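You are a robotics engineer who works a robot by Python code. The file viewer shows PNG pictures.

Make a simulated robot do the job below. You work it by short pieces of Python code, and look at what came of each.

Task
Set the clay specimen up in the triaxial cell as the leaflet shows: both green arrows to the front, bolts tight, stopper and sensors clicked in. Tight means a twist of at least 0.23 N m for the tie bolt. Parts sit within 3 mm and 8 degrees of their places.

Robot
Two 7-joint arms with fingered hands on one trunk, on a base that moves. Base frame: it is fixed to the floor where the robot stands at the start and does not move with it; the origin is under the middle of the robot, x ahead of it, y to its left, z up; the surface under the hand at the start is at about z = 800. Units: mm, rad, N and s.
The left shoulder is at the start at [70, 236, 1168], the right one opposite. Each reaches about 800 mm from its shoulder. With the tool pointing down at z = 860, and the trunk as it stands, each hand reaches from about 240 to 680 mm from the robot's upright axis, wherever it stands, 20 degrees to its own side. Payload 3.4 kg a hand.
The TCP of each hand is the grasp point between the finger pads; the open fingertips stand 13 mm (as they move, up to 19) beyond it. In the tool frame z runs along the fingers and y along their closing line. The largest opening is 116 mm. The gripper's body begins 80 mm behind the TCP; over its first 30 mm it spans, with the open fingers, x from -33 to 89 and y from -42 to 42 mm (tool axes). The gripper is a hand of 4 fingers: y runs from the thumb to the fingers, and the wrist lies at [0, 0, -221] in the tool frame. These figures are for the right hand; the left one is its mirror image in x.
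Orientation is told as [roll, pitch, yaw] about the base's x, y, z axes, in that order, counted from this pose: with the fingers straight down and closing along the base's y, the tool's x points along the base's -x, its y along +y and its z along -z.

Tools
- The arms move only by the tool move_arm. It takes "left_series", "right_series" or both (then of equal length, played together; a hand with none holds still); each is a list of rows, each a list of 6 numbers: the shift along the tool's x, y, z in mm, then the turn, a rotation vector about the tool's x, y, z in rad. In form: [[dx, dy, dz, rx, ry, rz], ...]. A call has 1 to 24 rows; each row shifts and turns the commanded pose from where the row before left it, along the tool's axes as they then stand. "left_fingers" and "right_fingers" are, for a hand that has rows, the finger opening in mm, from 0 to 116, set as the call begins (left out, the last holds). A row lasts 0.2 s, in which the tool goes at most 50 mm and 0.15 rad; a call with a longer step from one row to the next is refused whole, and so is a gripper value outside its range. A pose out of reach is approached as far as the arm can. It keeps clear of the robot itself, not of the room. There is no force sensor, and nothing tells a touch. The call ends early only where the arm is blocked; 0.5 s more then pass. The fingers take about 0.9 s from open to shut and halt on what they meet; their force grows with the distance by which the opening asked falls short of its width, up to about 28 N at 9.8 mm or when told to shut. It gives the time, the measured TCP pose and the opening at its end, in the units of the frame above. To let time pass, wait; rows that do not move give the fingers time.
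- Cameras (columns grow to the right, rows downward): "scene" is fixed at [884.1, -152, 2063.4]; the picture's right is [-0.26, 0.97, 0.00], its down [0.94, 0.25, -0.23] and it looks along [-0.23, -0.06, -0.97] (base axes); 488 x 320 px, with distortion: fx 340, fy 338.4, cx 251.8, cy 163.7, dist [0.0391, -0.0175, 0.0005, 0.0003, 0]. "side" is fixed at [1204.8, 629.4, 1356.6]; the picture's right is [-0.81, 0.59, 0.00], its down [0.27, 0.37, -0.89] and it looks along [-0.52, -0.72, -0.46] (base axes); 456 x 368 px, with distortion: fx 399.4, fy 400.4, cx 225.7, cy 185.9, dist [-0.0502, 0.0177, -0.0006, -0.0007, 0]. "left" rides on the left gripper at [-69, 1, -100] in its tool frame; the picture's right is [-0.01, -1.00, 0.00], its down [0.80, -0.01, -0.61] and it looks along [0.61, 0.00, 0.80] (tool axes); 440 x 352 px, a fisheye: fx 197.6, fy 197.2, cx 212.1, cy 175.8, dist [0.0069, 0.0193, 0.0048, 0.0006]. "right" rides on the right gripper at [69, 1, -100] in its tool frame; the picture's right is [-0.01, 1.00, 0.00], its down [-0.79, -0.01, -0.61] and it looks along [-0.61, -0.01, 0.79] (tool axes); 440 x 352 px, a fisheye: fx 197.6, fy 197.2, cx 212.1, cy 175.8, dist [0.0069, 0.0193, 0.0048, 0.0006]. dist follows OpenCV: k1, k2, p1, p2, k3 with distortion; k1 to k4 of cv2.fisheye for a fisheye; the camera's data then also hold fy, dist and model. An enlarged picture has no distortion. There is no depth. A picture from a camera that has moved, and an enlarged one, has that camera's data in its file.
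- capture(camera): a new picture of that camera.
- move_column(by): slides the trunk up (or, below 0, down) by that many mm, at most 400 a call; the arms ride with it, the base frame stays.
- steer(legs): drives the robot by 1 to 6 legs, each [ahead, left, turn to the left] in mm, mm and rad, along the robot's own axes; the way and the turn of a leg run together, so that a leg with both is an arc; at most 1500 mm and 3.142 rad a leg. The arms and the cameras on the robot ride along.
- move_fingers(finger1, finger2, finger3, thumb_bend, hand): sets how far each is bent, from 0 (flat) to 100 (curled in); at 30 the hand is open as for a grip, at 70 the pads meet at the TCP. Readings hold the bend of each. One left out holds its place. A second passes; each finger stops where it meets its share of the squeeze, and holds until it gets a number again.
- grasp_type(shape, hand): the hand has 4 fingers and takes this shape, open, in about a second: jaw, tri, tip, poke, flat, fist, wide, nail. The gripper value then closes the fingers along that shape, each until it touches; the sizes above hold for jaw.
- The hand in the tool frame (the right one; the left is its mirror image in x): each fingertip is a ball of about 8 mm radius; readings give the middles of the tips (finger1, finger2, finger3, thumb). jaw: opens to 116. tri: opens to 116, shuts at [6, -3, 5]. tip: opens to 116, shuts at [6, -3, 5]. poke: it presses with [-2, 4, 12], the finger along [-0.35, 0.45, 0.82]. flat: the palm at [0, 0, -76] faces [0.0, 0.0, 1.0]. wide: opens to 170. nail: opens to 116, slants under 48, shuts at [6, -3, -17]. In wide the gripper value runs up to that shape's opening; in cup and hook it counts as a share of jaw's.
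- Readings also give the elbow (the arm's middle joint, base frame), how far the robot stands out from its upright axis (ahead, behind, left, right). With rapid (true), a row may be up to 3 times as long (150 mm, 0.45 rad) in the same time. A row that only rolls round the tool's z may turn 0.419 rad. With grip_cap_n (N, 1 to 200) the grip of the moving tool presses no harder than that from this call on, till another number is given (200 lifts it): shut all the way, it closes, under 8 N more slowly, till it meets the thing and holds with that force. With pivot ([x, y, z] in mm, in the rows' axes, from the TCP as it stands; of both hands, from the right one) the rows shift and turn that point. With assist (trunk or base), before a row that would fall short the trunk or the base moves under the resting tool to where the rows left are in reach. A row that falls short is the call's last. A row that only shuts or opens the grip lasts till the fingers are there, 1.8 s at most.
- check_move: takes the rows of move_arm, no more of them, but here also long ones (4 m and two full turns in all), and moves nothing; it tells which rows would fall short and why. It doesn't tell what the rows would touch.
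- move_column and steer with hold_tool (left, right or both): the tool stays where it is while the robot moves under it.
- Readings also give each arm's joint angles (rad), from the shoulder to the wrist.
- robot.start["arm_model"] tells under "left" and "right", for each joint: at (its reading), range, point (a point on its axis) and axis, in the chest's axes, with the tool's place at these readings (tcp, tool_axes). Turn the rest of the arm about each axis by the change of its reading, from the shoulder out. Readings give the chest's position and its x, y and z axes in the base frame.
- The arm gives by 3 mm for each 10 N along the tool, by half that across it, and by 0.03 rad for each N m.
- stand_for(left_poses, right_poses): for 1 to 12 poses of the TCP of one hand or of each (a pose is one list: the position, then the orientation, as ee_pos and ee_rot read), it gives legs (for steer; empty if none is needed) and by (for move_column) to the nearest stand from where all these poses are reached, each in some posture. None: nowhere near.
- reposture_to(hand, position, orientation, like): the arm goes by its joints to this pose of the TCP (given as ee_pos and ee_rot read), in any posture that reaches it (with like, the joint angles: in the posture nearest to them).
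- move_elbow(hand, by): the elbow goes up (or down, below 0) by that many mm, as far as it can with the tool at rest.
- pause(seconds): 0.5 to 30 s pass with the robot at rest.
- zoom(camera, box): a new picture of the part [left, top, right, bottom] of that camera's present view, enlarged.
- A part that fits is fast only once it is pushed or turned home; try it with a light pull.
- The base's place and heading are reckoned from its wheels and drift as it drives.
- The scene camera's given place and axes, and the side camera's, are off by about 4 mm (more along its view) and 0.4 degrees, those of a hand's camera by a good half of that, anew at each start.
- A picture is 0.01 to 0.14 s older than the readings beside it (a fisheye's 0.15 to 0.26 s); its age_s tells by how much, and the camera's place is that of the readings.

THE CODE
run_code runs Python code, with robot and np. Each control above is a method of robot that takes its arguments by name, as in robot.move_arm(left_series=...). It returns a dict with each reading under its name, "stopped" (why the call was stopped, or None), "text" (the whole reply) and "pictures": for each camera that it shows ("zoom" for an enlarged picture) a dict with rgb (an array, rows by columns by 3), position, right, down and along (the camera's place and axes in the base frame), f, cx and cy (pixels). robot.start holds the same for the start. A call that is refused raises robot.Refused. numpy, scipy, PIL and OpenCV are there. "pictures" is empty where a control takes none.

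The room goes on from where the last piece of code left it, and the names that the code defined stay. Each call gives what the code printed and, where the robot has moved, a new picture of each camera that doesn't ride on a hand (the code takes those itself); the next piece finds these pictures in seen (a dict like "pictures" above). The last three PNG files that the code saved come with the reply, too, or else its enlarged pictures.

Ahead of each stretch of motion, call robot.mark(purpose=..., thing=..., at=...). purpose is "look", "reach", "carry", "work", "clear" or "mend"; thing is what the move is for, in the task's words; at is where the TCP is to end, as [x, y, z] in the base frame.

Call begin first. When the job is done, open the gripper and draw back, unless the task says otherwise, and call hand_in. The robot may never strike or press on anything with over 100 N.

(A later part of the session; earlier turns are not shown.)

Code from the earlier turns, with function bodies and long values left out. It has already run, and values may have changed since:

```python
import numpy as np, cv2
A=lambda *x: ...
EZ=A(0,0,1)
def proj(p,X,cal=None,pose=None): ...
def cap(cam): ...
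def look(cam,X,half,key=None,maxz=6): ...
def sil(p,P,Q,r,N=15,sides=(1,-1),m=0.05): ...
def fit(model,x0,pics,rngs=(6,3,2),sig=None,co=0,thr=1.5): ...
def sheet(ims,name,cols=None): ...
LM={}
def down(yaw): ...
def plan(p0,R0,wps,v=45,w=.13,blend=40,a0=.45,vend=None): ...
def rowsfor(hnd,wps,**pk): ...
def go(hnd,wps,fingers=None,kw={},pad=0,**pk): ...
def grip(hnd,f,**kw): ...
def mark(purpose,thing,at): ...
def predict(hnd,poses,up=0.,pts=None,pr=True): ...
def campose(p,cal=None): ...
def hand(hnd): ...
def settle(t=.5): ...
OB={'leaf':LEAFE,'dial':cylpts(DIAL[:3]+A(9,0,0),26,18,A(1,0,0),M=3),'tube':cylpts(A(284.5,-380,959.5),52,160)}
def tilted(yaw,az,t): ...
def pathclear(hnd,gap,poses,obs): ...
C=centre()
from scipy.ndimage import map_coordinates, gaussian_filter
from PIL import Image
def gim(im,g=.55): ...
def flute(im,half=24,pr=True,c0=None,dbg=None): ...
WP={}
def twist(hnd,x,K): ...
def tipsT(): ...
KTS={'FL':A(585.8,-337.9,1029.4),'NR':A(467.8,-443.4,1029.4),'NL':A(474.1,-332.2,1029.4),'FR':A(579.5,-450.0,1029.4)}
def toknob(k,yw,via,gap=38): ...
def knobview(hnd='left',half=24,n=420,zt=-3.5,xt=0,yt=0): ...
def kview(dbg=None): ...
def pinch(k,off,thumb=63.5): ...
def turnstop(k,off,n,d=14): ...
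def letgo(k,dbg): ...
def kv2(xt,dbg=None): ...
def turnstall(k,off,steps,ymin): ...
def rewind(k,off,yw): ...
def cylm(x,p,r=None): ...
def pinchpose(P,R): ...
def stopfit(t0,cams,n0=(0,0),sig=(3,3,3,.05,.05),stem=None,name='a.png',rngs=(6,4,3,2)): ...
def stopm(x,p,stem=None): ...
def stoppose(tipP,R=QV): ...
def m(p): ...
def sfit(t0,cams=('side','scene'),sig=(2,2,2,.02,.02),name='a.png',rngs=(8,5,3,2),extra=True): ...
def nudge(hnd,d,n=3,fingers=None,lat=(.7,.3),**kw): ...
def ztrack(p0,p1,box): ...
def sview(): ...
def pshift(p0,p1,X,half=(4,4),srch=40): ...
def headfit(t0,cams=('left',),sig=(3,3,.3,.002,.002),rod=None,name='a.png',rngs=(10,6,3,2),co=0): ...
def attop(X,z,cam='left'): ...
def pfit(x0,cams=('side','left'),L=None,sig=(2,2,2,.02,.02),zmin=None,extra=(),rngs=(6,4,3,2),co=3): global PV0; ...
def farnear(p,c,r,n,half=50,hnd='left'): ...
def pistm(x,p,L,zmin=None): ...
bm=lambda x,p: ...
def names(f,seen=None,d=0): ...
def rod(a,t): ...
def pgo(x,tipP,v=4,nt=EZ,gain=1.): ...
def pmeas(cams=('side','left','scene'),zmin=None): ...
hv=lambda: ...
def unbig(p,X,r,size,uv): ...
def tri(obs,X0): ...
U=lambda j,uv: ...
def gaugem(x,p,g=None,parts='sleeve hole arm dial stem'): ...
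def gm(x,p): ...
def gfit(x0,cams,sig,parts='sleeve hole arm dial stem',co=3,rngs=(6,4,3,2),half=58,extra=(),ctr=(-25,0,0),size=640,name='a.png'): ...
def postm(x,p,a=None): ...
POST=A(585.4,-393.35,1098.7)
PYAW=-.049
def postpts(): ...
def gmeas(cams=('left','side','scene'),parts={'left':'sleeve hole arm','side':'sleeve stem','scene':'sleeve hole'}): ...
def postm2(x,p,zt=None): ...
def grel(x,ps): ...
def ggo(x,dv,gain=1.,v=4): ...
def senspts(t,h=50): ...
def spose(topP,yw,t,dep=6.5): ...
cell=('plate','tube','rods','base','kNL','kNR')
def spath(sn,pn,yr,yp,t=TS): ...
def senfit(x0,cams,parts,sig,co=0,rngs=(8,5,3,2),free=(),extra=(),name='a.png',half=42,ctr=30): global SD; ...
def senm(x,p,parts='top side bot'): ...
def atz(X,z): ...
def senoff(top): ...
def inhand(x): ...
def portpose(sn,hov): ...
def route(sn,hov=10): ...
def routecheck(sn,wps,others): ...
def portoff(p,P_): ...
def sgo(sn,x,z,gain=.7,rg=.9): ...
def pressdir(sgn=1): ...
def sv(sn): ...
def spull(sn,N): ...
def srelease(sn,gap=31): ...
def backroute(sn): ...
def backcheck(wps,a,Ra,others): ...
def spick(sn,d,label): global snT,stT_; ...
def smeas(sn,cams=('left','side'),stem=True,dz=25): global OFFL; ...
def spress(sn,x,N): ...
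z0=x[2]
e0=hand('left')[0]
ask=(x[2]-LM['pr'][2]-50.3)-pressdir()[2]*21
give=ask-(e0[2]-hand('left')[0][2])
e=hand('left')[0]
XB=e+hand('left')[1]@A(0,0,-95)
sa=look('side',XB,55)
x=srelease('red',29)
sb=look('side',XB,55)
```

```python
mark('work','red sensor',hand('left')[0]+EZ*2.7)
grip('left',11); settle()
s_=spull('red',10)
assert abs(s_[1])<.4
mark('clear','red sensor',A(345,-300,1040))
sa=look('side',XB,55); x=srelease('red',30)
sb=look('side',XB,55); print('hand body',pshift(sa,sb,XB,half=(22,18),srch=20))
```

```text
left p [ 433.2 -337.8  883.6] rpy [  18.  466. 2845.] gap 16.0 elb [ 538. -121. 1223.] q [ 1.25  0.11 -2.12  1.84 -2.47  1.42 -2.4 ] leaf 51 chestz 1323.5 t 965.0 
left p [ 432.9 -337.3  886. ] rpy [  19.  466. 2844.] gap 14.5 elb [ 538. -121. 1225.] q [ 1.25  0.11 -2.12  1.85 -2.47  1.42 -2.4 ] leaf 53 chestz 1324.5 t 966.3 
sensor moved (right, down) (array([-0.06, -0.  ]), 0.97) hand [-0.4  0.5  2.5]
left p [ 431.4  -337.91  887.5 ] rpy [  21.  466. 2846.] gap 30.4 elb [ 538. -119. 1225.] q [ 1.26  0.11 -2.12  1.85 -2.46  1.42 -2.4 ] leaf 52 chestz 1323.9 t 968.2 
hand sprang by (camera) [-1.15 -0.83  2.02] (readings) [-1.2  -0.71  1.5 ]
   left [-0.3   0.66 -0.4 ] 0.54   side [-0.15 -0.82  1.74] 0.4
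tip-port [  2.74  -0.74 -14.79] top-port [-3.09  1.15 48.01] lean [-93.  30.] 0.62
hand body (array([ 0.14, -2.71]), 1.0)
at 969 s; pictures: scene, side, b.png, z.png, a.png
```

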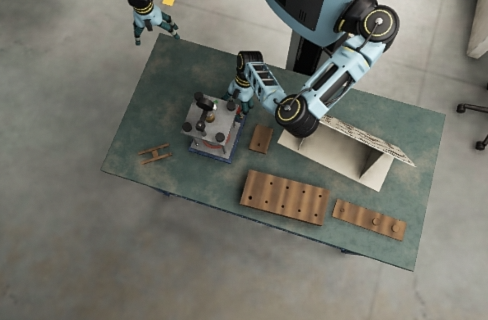

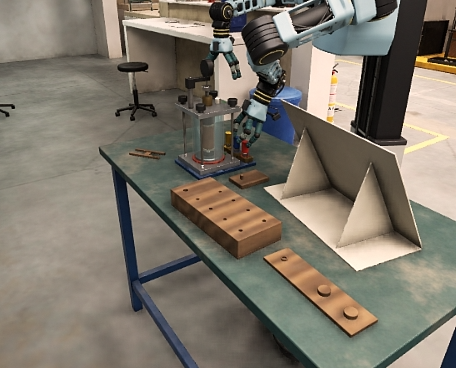

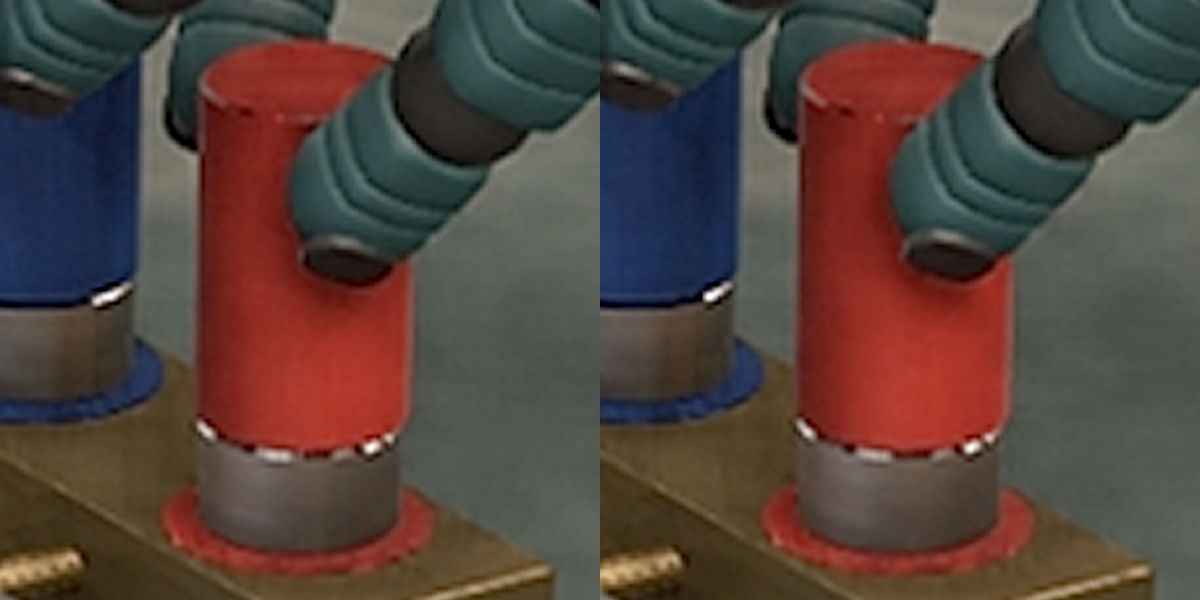

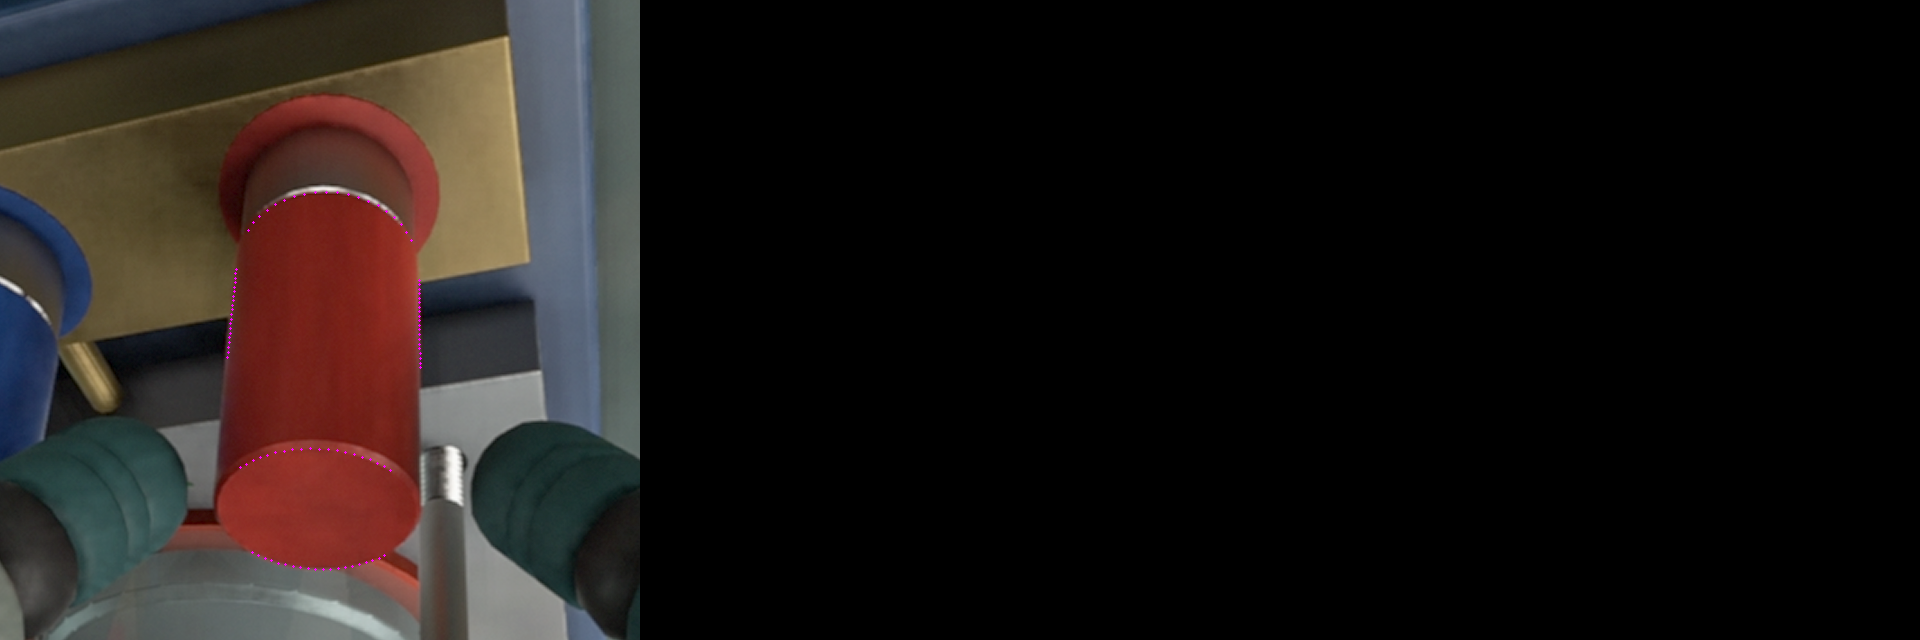

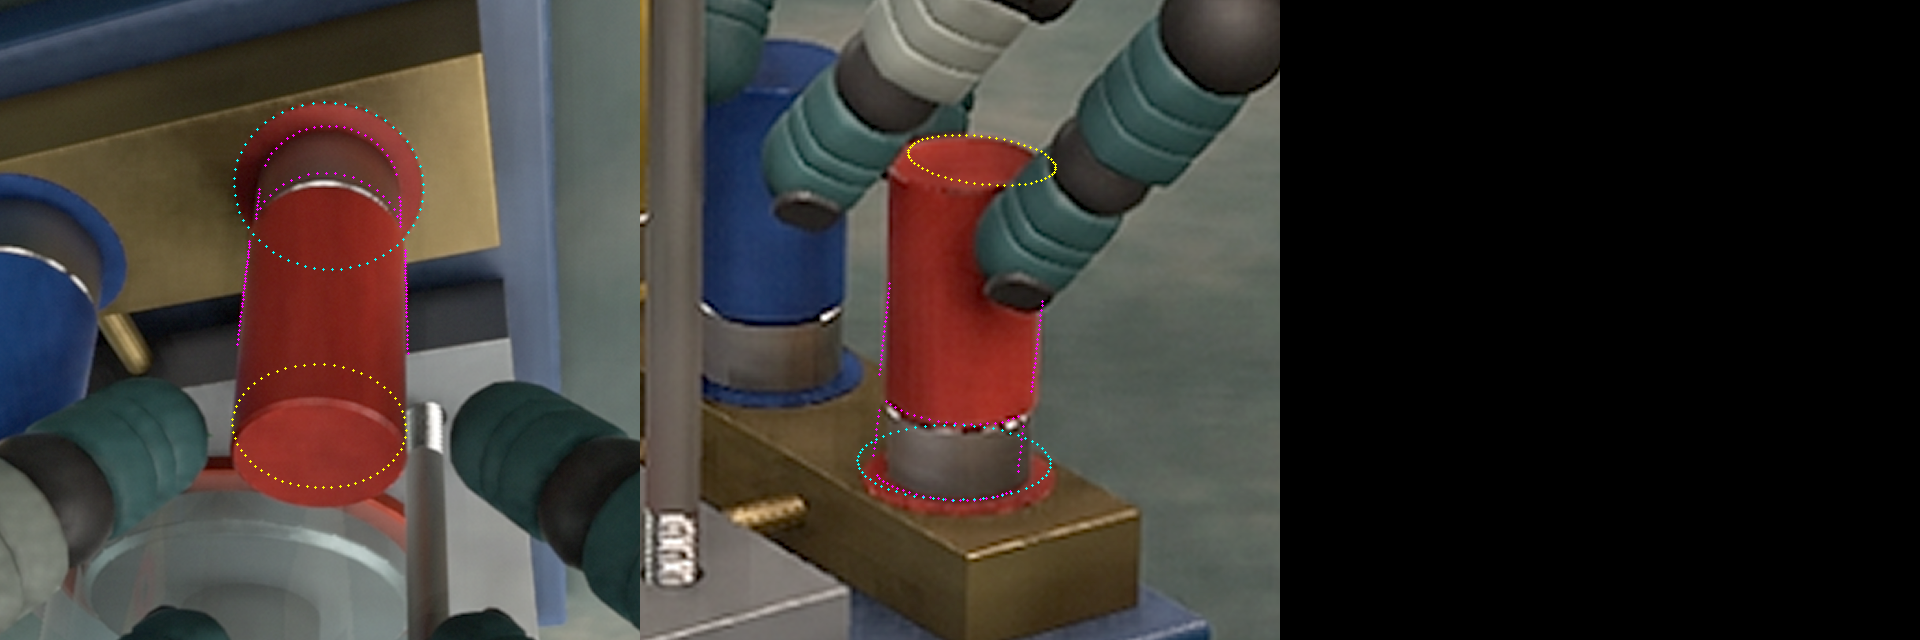

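```python
OB['red']=senspts(LM['pr']+EZ*50.2)
e,Q=hand('left')
for endp,t_ in((A(325,-375,985),.3),(A(310,-370,985),.2),(A(320,-350,1000),.15)):
    Re=tilted(-3.3,-3.3,t_); wps=[(e+A(-14,2,26),Q),(e+A(-55,-4,55),Q),(endp,Re)]
    fine=plan(e,Q,wps,v=6,w=.05,blend=18); ob={n_:OB[n_] for n_ in cell+('leaf','LEAF','dial','red','blu','yel')}
    print({a_:c_[0] for a_,c_ in pathclear('left',30,fine,ob).items()}); print('end',{a_:c_[0] for a_,c_ in pathclear('left',70,fine[-1:],ob).items()})
    predict('left',plan(e,Q,wps,v=30,w=.1,blend=18)); print(robot.check_move(left_series=rowsfor('left',wps,v=26,blend=18))['text'])
```

```text
{'plate': 19.2, 'tube': 24.4, 'rods': 10.0, 'base': 50.9, 'kNL': 27.1, 'kNR': 81.7, 'leaf': 126.3, 'LEAF': 126.3, 'dial': 114.9, 'red': 2.0, 'blu': 9.2, 'yel': 50.3}
end {'plate': 95.7, 'tube': 119.4, 'rods': 110.5, 'base': 180.9, 'kNL': 103.6, 'kNR': 112.9, 'leaf': 178.4, 'LEAF': 178.4, 'dial': 170.5, 'red': 112.8, 'blu': 119.8, 'yel': 117.2}
min clr 59 end clr 110 err 0.0 elb [ 497. -173. 1229.] q [ 1.23 -0.12 -1.78  1.83 -2.15  1.72 -2.32]
every row is in reach
left fingertips at the last pose, as now bent (base frame): [[302.0, -396.0, 975.0], [339.0, -401.0, 985.0], [346.0, -355.0, 986.0], [310.0, -349.0, 974.0]]
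{'plate': 19.2, 'tube': 24.4, 'rods': 10.0, 'base': 51.0, 'kNL': 27.1, 'kNR': 81.7, 'leaf': 126.4, 'LEAF': 126.4, 'dial': 114.9, 'red': 2.0, 'blu': 9.2, 'yel': 50.3}
end {'plate': 111.1, 'tube': 135.2, 'rods': 125.5, 'base': 188.2, 'kNL': 117.6, 'kNR': 128.1, 'leaf': 178.9, 'LEAF': 178.9, 'dial': 175.2, 'red': 118.8, 'blu': 127.1, 'yel': 124.5}
min clr 58 end clr 106 err 0.0 elb [ 501. -166. 1224.] q [ 1.21 -0.1  -1.75  1.85 -2.1   1.68 -2.34]
every row is in reach
left fingertips at the last pose, as now bent (base frame): [[287.0, -391.0, 977.0], [324.0, -396.0, 984.0], [331.0, -350.0, 984.0], [294.0, -344.0, 976.0]]
{'plate': 19.2, 'tube': 24.4, 'rods': 10.0, 'base': 51.0, 'kNL': 27.1, 'kNR': 81.7, 'leaf': 126.3, 'LEAF': 126.3, 'dial': 114.9, 'red': 2.0, 'blu': 9.2, 'yel': 50.3}
end {'plate': 101.9, 'tube': 129.7, 'rods': 117.5, 'base': 194.6, 'kNL': 108.4, 'kNR': 121.3, 'leaf': 158.2, 'LEAF': 158.3, 'dial': 161.0, 'red': 127.7, 'blu': 131.4, 'yel': 134.3}
min clr 59 end clr 112 err 0.0 elb [ 521. -147. 1230.] q [ 1.23  0.01 -1.71  1.96 -2.04  1.68 -2.34]
every row is in reach
left fingertips at the last pose, as now bent (base frame): [[296.0, -371.0, 993.0], [334.0, -376.0, 998.0], [341.0, -330.0, 998.0], [304.0, -324.0, 992.0]]
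at 969 s; pictures: scene, side
```

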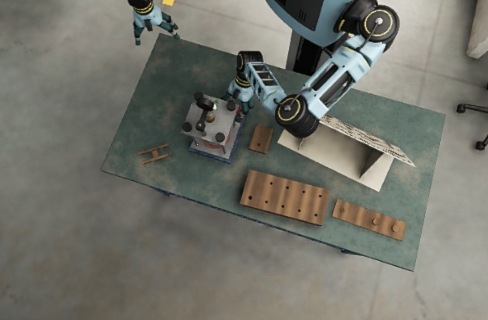

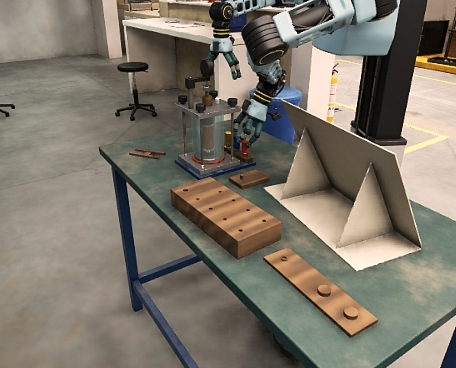

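```python
endp=A(315,-372,978); Re=tilted(-3.3,-3.3,.33)
mark('clear','red sensor',endp)
go('left',[(e+A(-16,2,30),Q)],v=18)
go('left',[(e+A(-60,-6,58),Q),(endp,Re)],fingers=90,v=26,blend=18); settle()
ps=[look('side',A(500,-390,975),190),look('left',A(500,-390,900),130),look('scene',A(510,-390,1020),110)]
sheet([gim(np.asarray(p['rgb']),.7).resize((640,int(640*p['rgb'].shape[0]/p['rgb'].shape[1])),Image.BICUBIC).rotate(180 if p['cam']=='left' else 0) for p in ps],'a.png',3)
ps=[look('left',A(527,-391,968),35),look('left',A(527,-391,875),45),look('right',A(500,-391,900),110),look('side',A(527,-391,905),85)]
sheet([gim(np.asarray(p['rgb']),.6).rotate(180 if p['cam']!='side' else 0) for p in ps],'b.png',4)
```

```text
left p [ 416.59 -336.49  918.3 ] rpy [  21.  466. 2846.] gap 30.9 elb [ 539. -124. 1237.] q [ 1.3   0.1  -2.07  1.94 -2.42  1.5  -2.38] leaf 72 chestz 1323.9 t 969.9 
left p [ 313.89 -372.36  977.4 ] rpy [  -3.  330. 2982.] gap 89.6 elb [ 487. -182. 1228.] q [ 1.23 -0.17 -1.83  1.82 -2.16  1.73 -2.27] leaf 110 chestz 1324.0 t 971.8
at 972 s; pictures: scene, side, a.png, b.png
```

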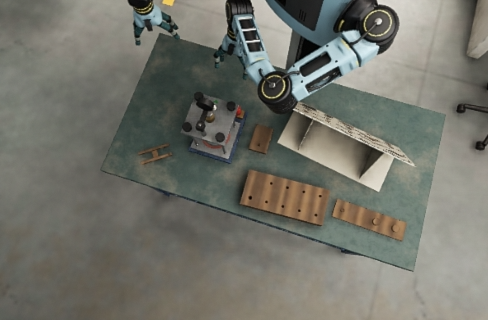

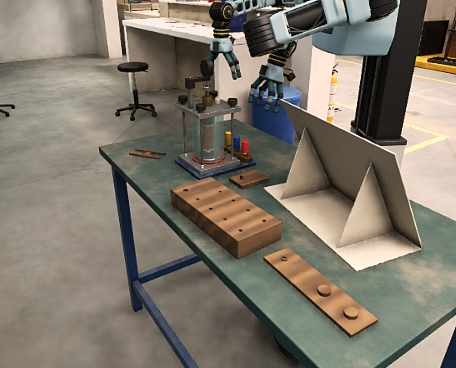

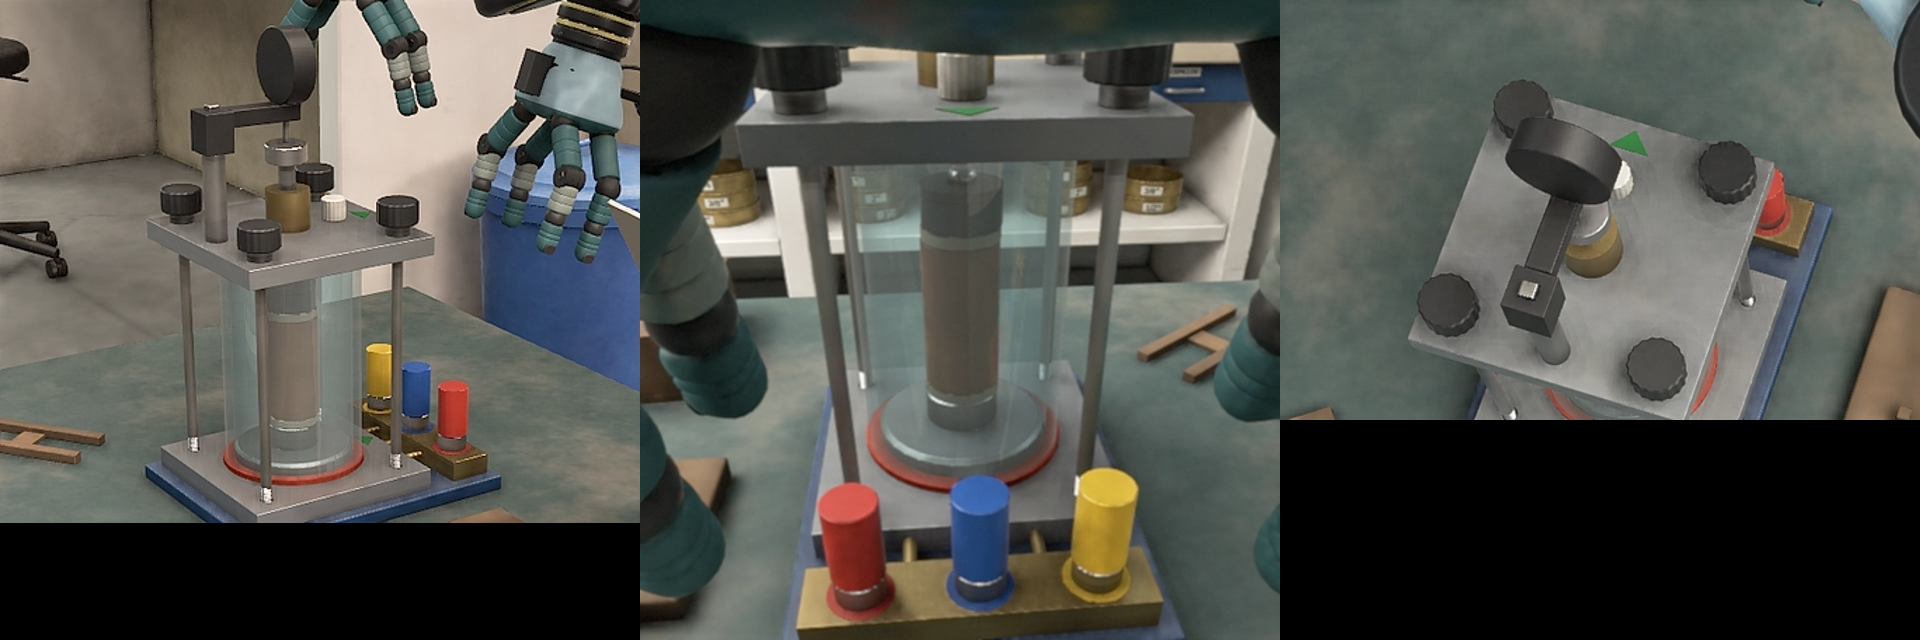

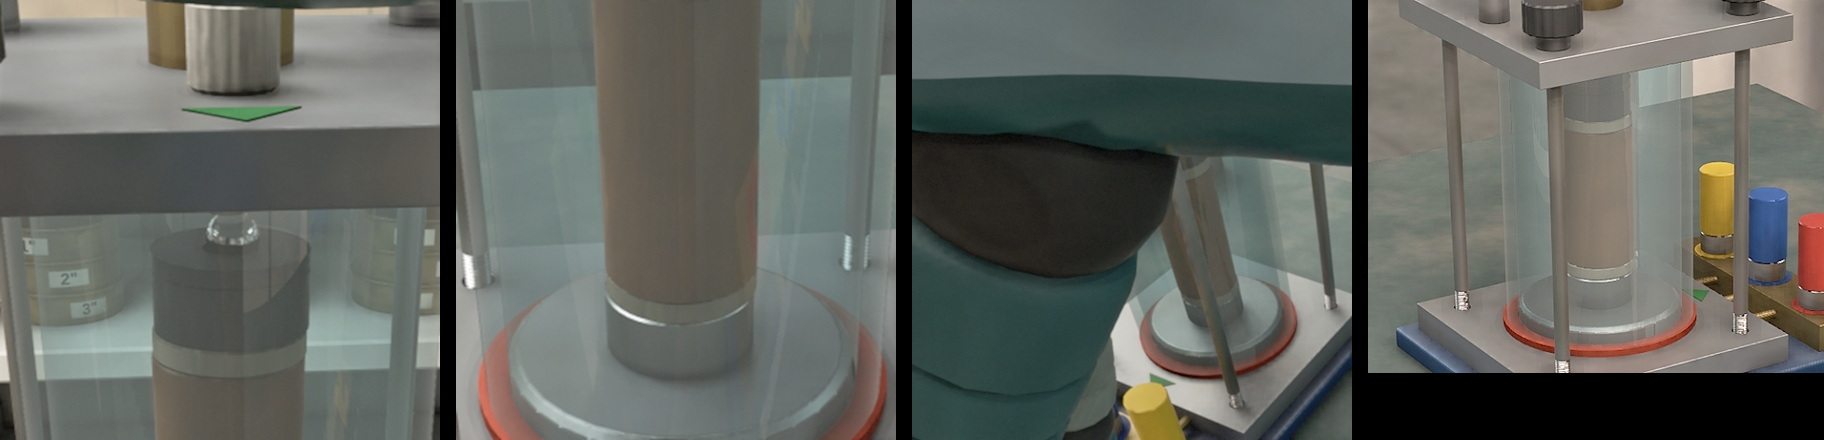

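```python
ps=[look('left',A(527,-391,905),75),look('side',A(527,-391,905),75)]
res=[]
for nm,z0_,z1_ in(('pedestal+stone',840,852),('specimen low',858,885),('specimen high',900,928),('cap',942,955)):
    y,i=fit(lambda y,p:sil(p,A(y[0],y[1],z0_),A(y[0],y[1],z1_),y[2],N=20),[*C[:2],19],ps,sig=(2,2,.5),co=0,rngs=(5,3,2)); print(nm,'off centre',(y[:2]-C[:2]).round(1),'r %.1f'%y[2],i['inl'])
xg,pg=gfit(A(*POST[:2],1094.8,PYAW,0,0),('side','scene'),(1,1,2,.02,.01,.01),co=0,rngs=(5,3,2),half=62,name='z.png')
ims=[]
for j in ('NL','FR','FL','NR'):
    p=look('scene',KTS[j],22); n_=420; g_=np.linspace(-24,24,n_); X_,Y_=np.meshgrid(g_,g_); out=[]
    for yw in (0,1.0,2.0,3.0,4.0,5.0) if False else ((np.arctan2(*(campose(p)[1]-KTS[j])[1::-1]),)):
        Q_=down(yw); c_=KTS[j]+A(.7,-.3,0); P_=c_+np.outer(X_.ravel(),Q_[:,1])*-1+np.outer(Y_.ravel(),Q_[:,0]); uv=proj(p,P_)
        im=np.stack([map_coordinates(p['rgb'][...,q].astype(float),[uv[:,1],uv[:,0]],order=1).reshape(n_,n_) for q in range(3)],-1)
        ph=flute(im,dbg=ims); print(j,'phase now %.1f, when left %.1f'%((ph+np.degrees(yw))%20,WP[j]))
sheet(ims,'a.png',4)
s0_=robot.start['pictures']
sheet([Image.fromarray(np.asarray(v).astype(np.uint8)).resize((976,640),Image.BICUBIC) for v in (s0_['scene']['rgb'],cap('scene')['rgb'])],'b.png',2)
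```

```text
pedestal+stone off centre [ 0.2 -0. ] r 18.9 1.0
specimen low off centre [-0.5 -0.6] r 18.9 0.75
specimen high off centre [-0.6 -0.4] r 19.1 0.85
cap off centre [-0.8 -1.4] r 18.9 0.72
sleeve top [ 584.47 -393.38 1094.86] bottom [ 585.13 -393.74 1067.31] yaw,lean mrad [-51. -24.  13.] in tool [294.03 -22.12 -24.03] rel rot [-460.   -7. 2997.] 0.81
knob centre -1.0 -0.1 r 14.4 phase 13.5 contrast 0.07
NL phase now 17.3, when left 15.1
knob centre -1.0 -0.2 r 14.7 phase 13.6 contrast 0.11
FR phase now 18.1, when left 14.5
knob centre -0.4 -0.0 r 14.5 phase 0.6 contrast 0.07
FL phase now 12.7, when left 10.9
knob centre -0.5 0.3 r 14.4 phase 10.3 contrast 0.03
NR phase now 5.4, when left 2.6
at 972 s; pictures: z.png, a.png, b.png
```

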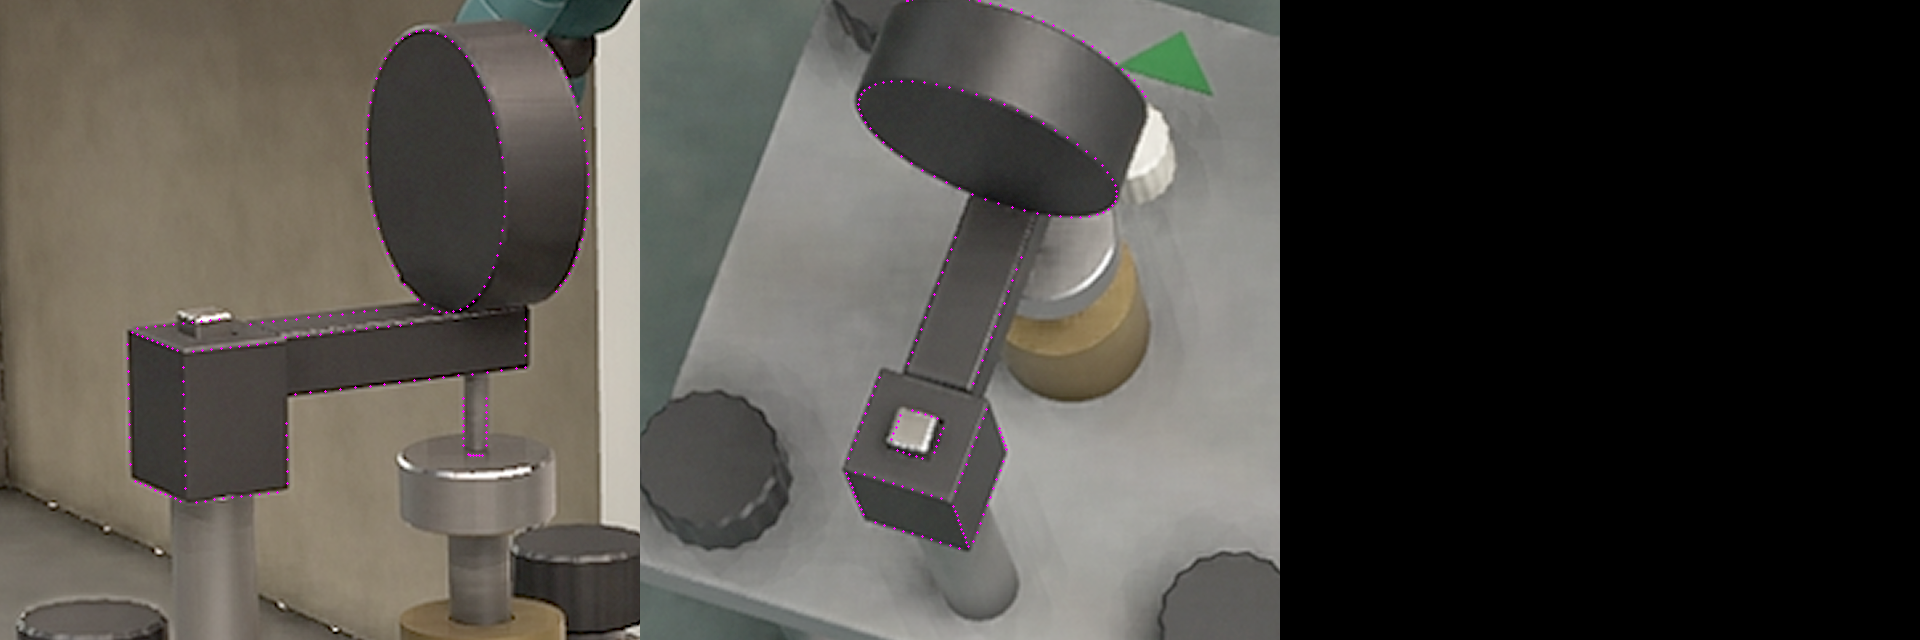

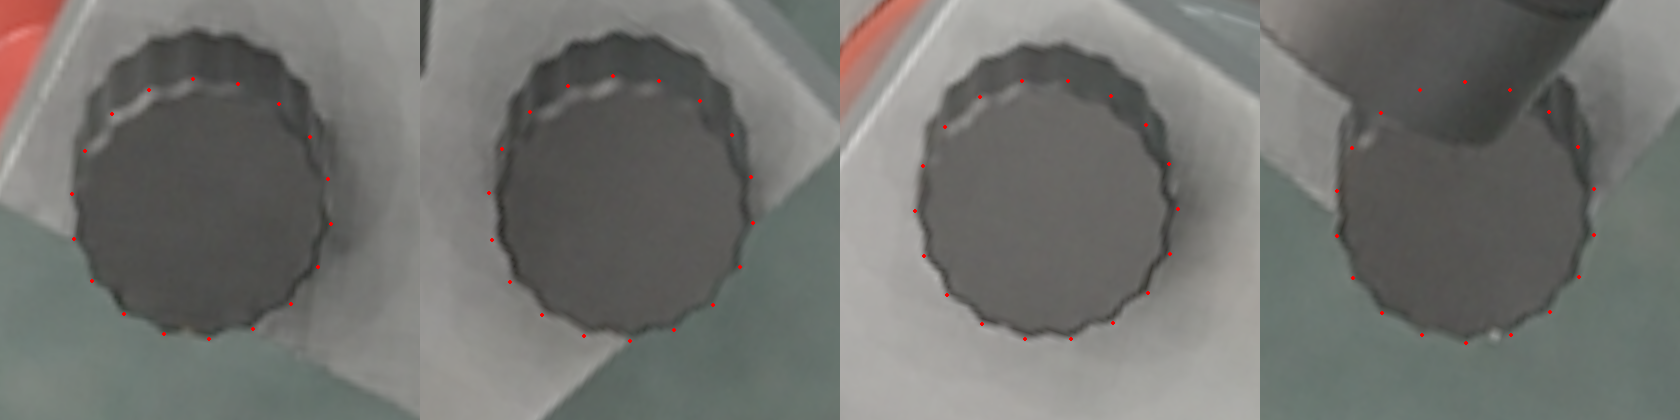

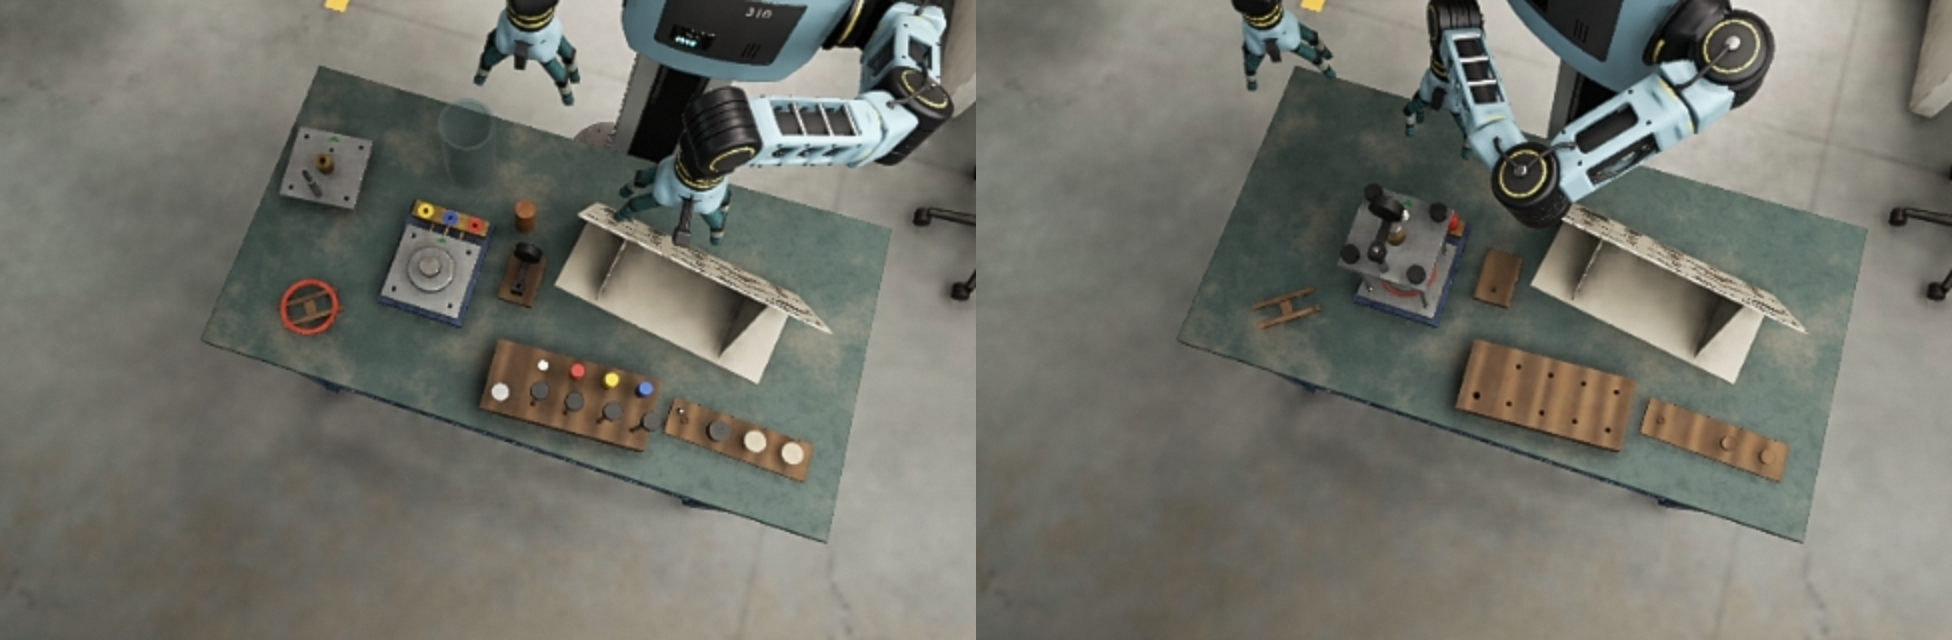

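Request:
hand_in()

```text
Handed in.
```

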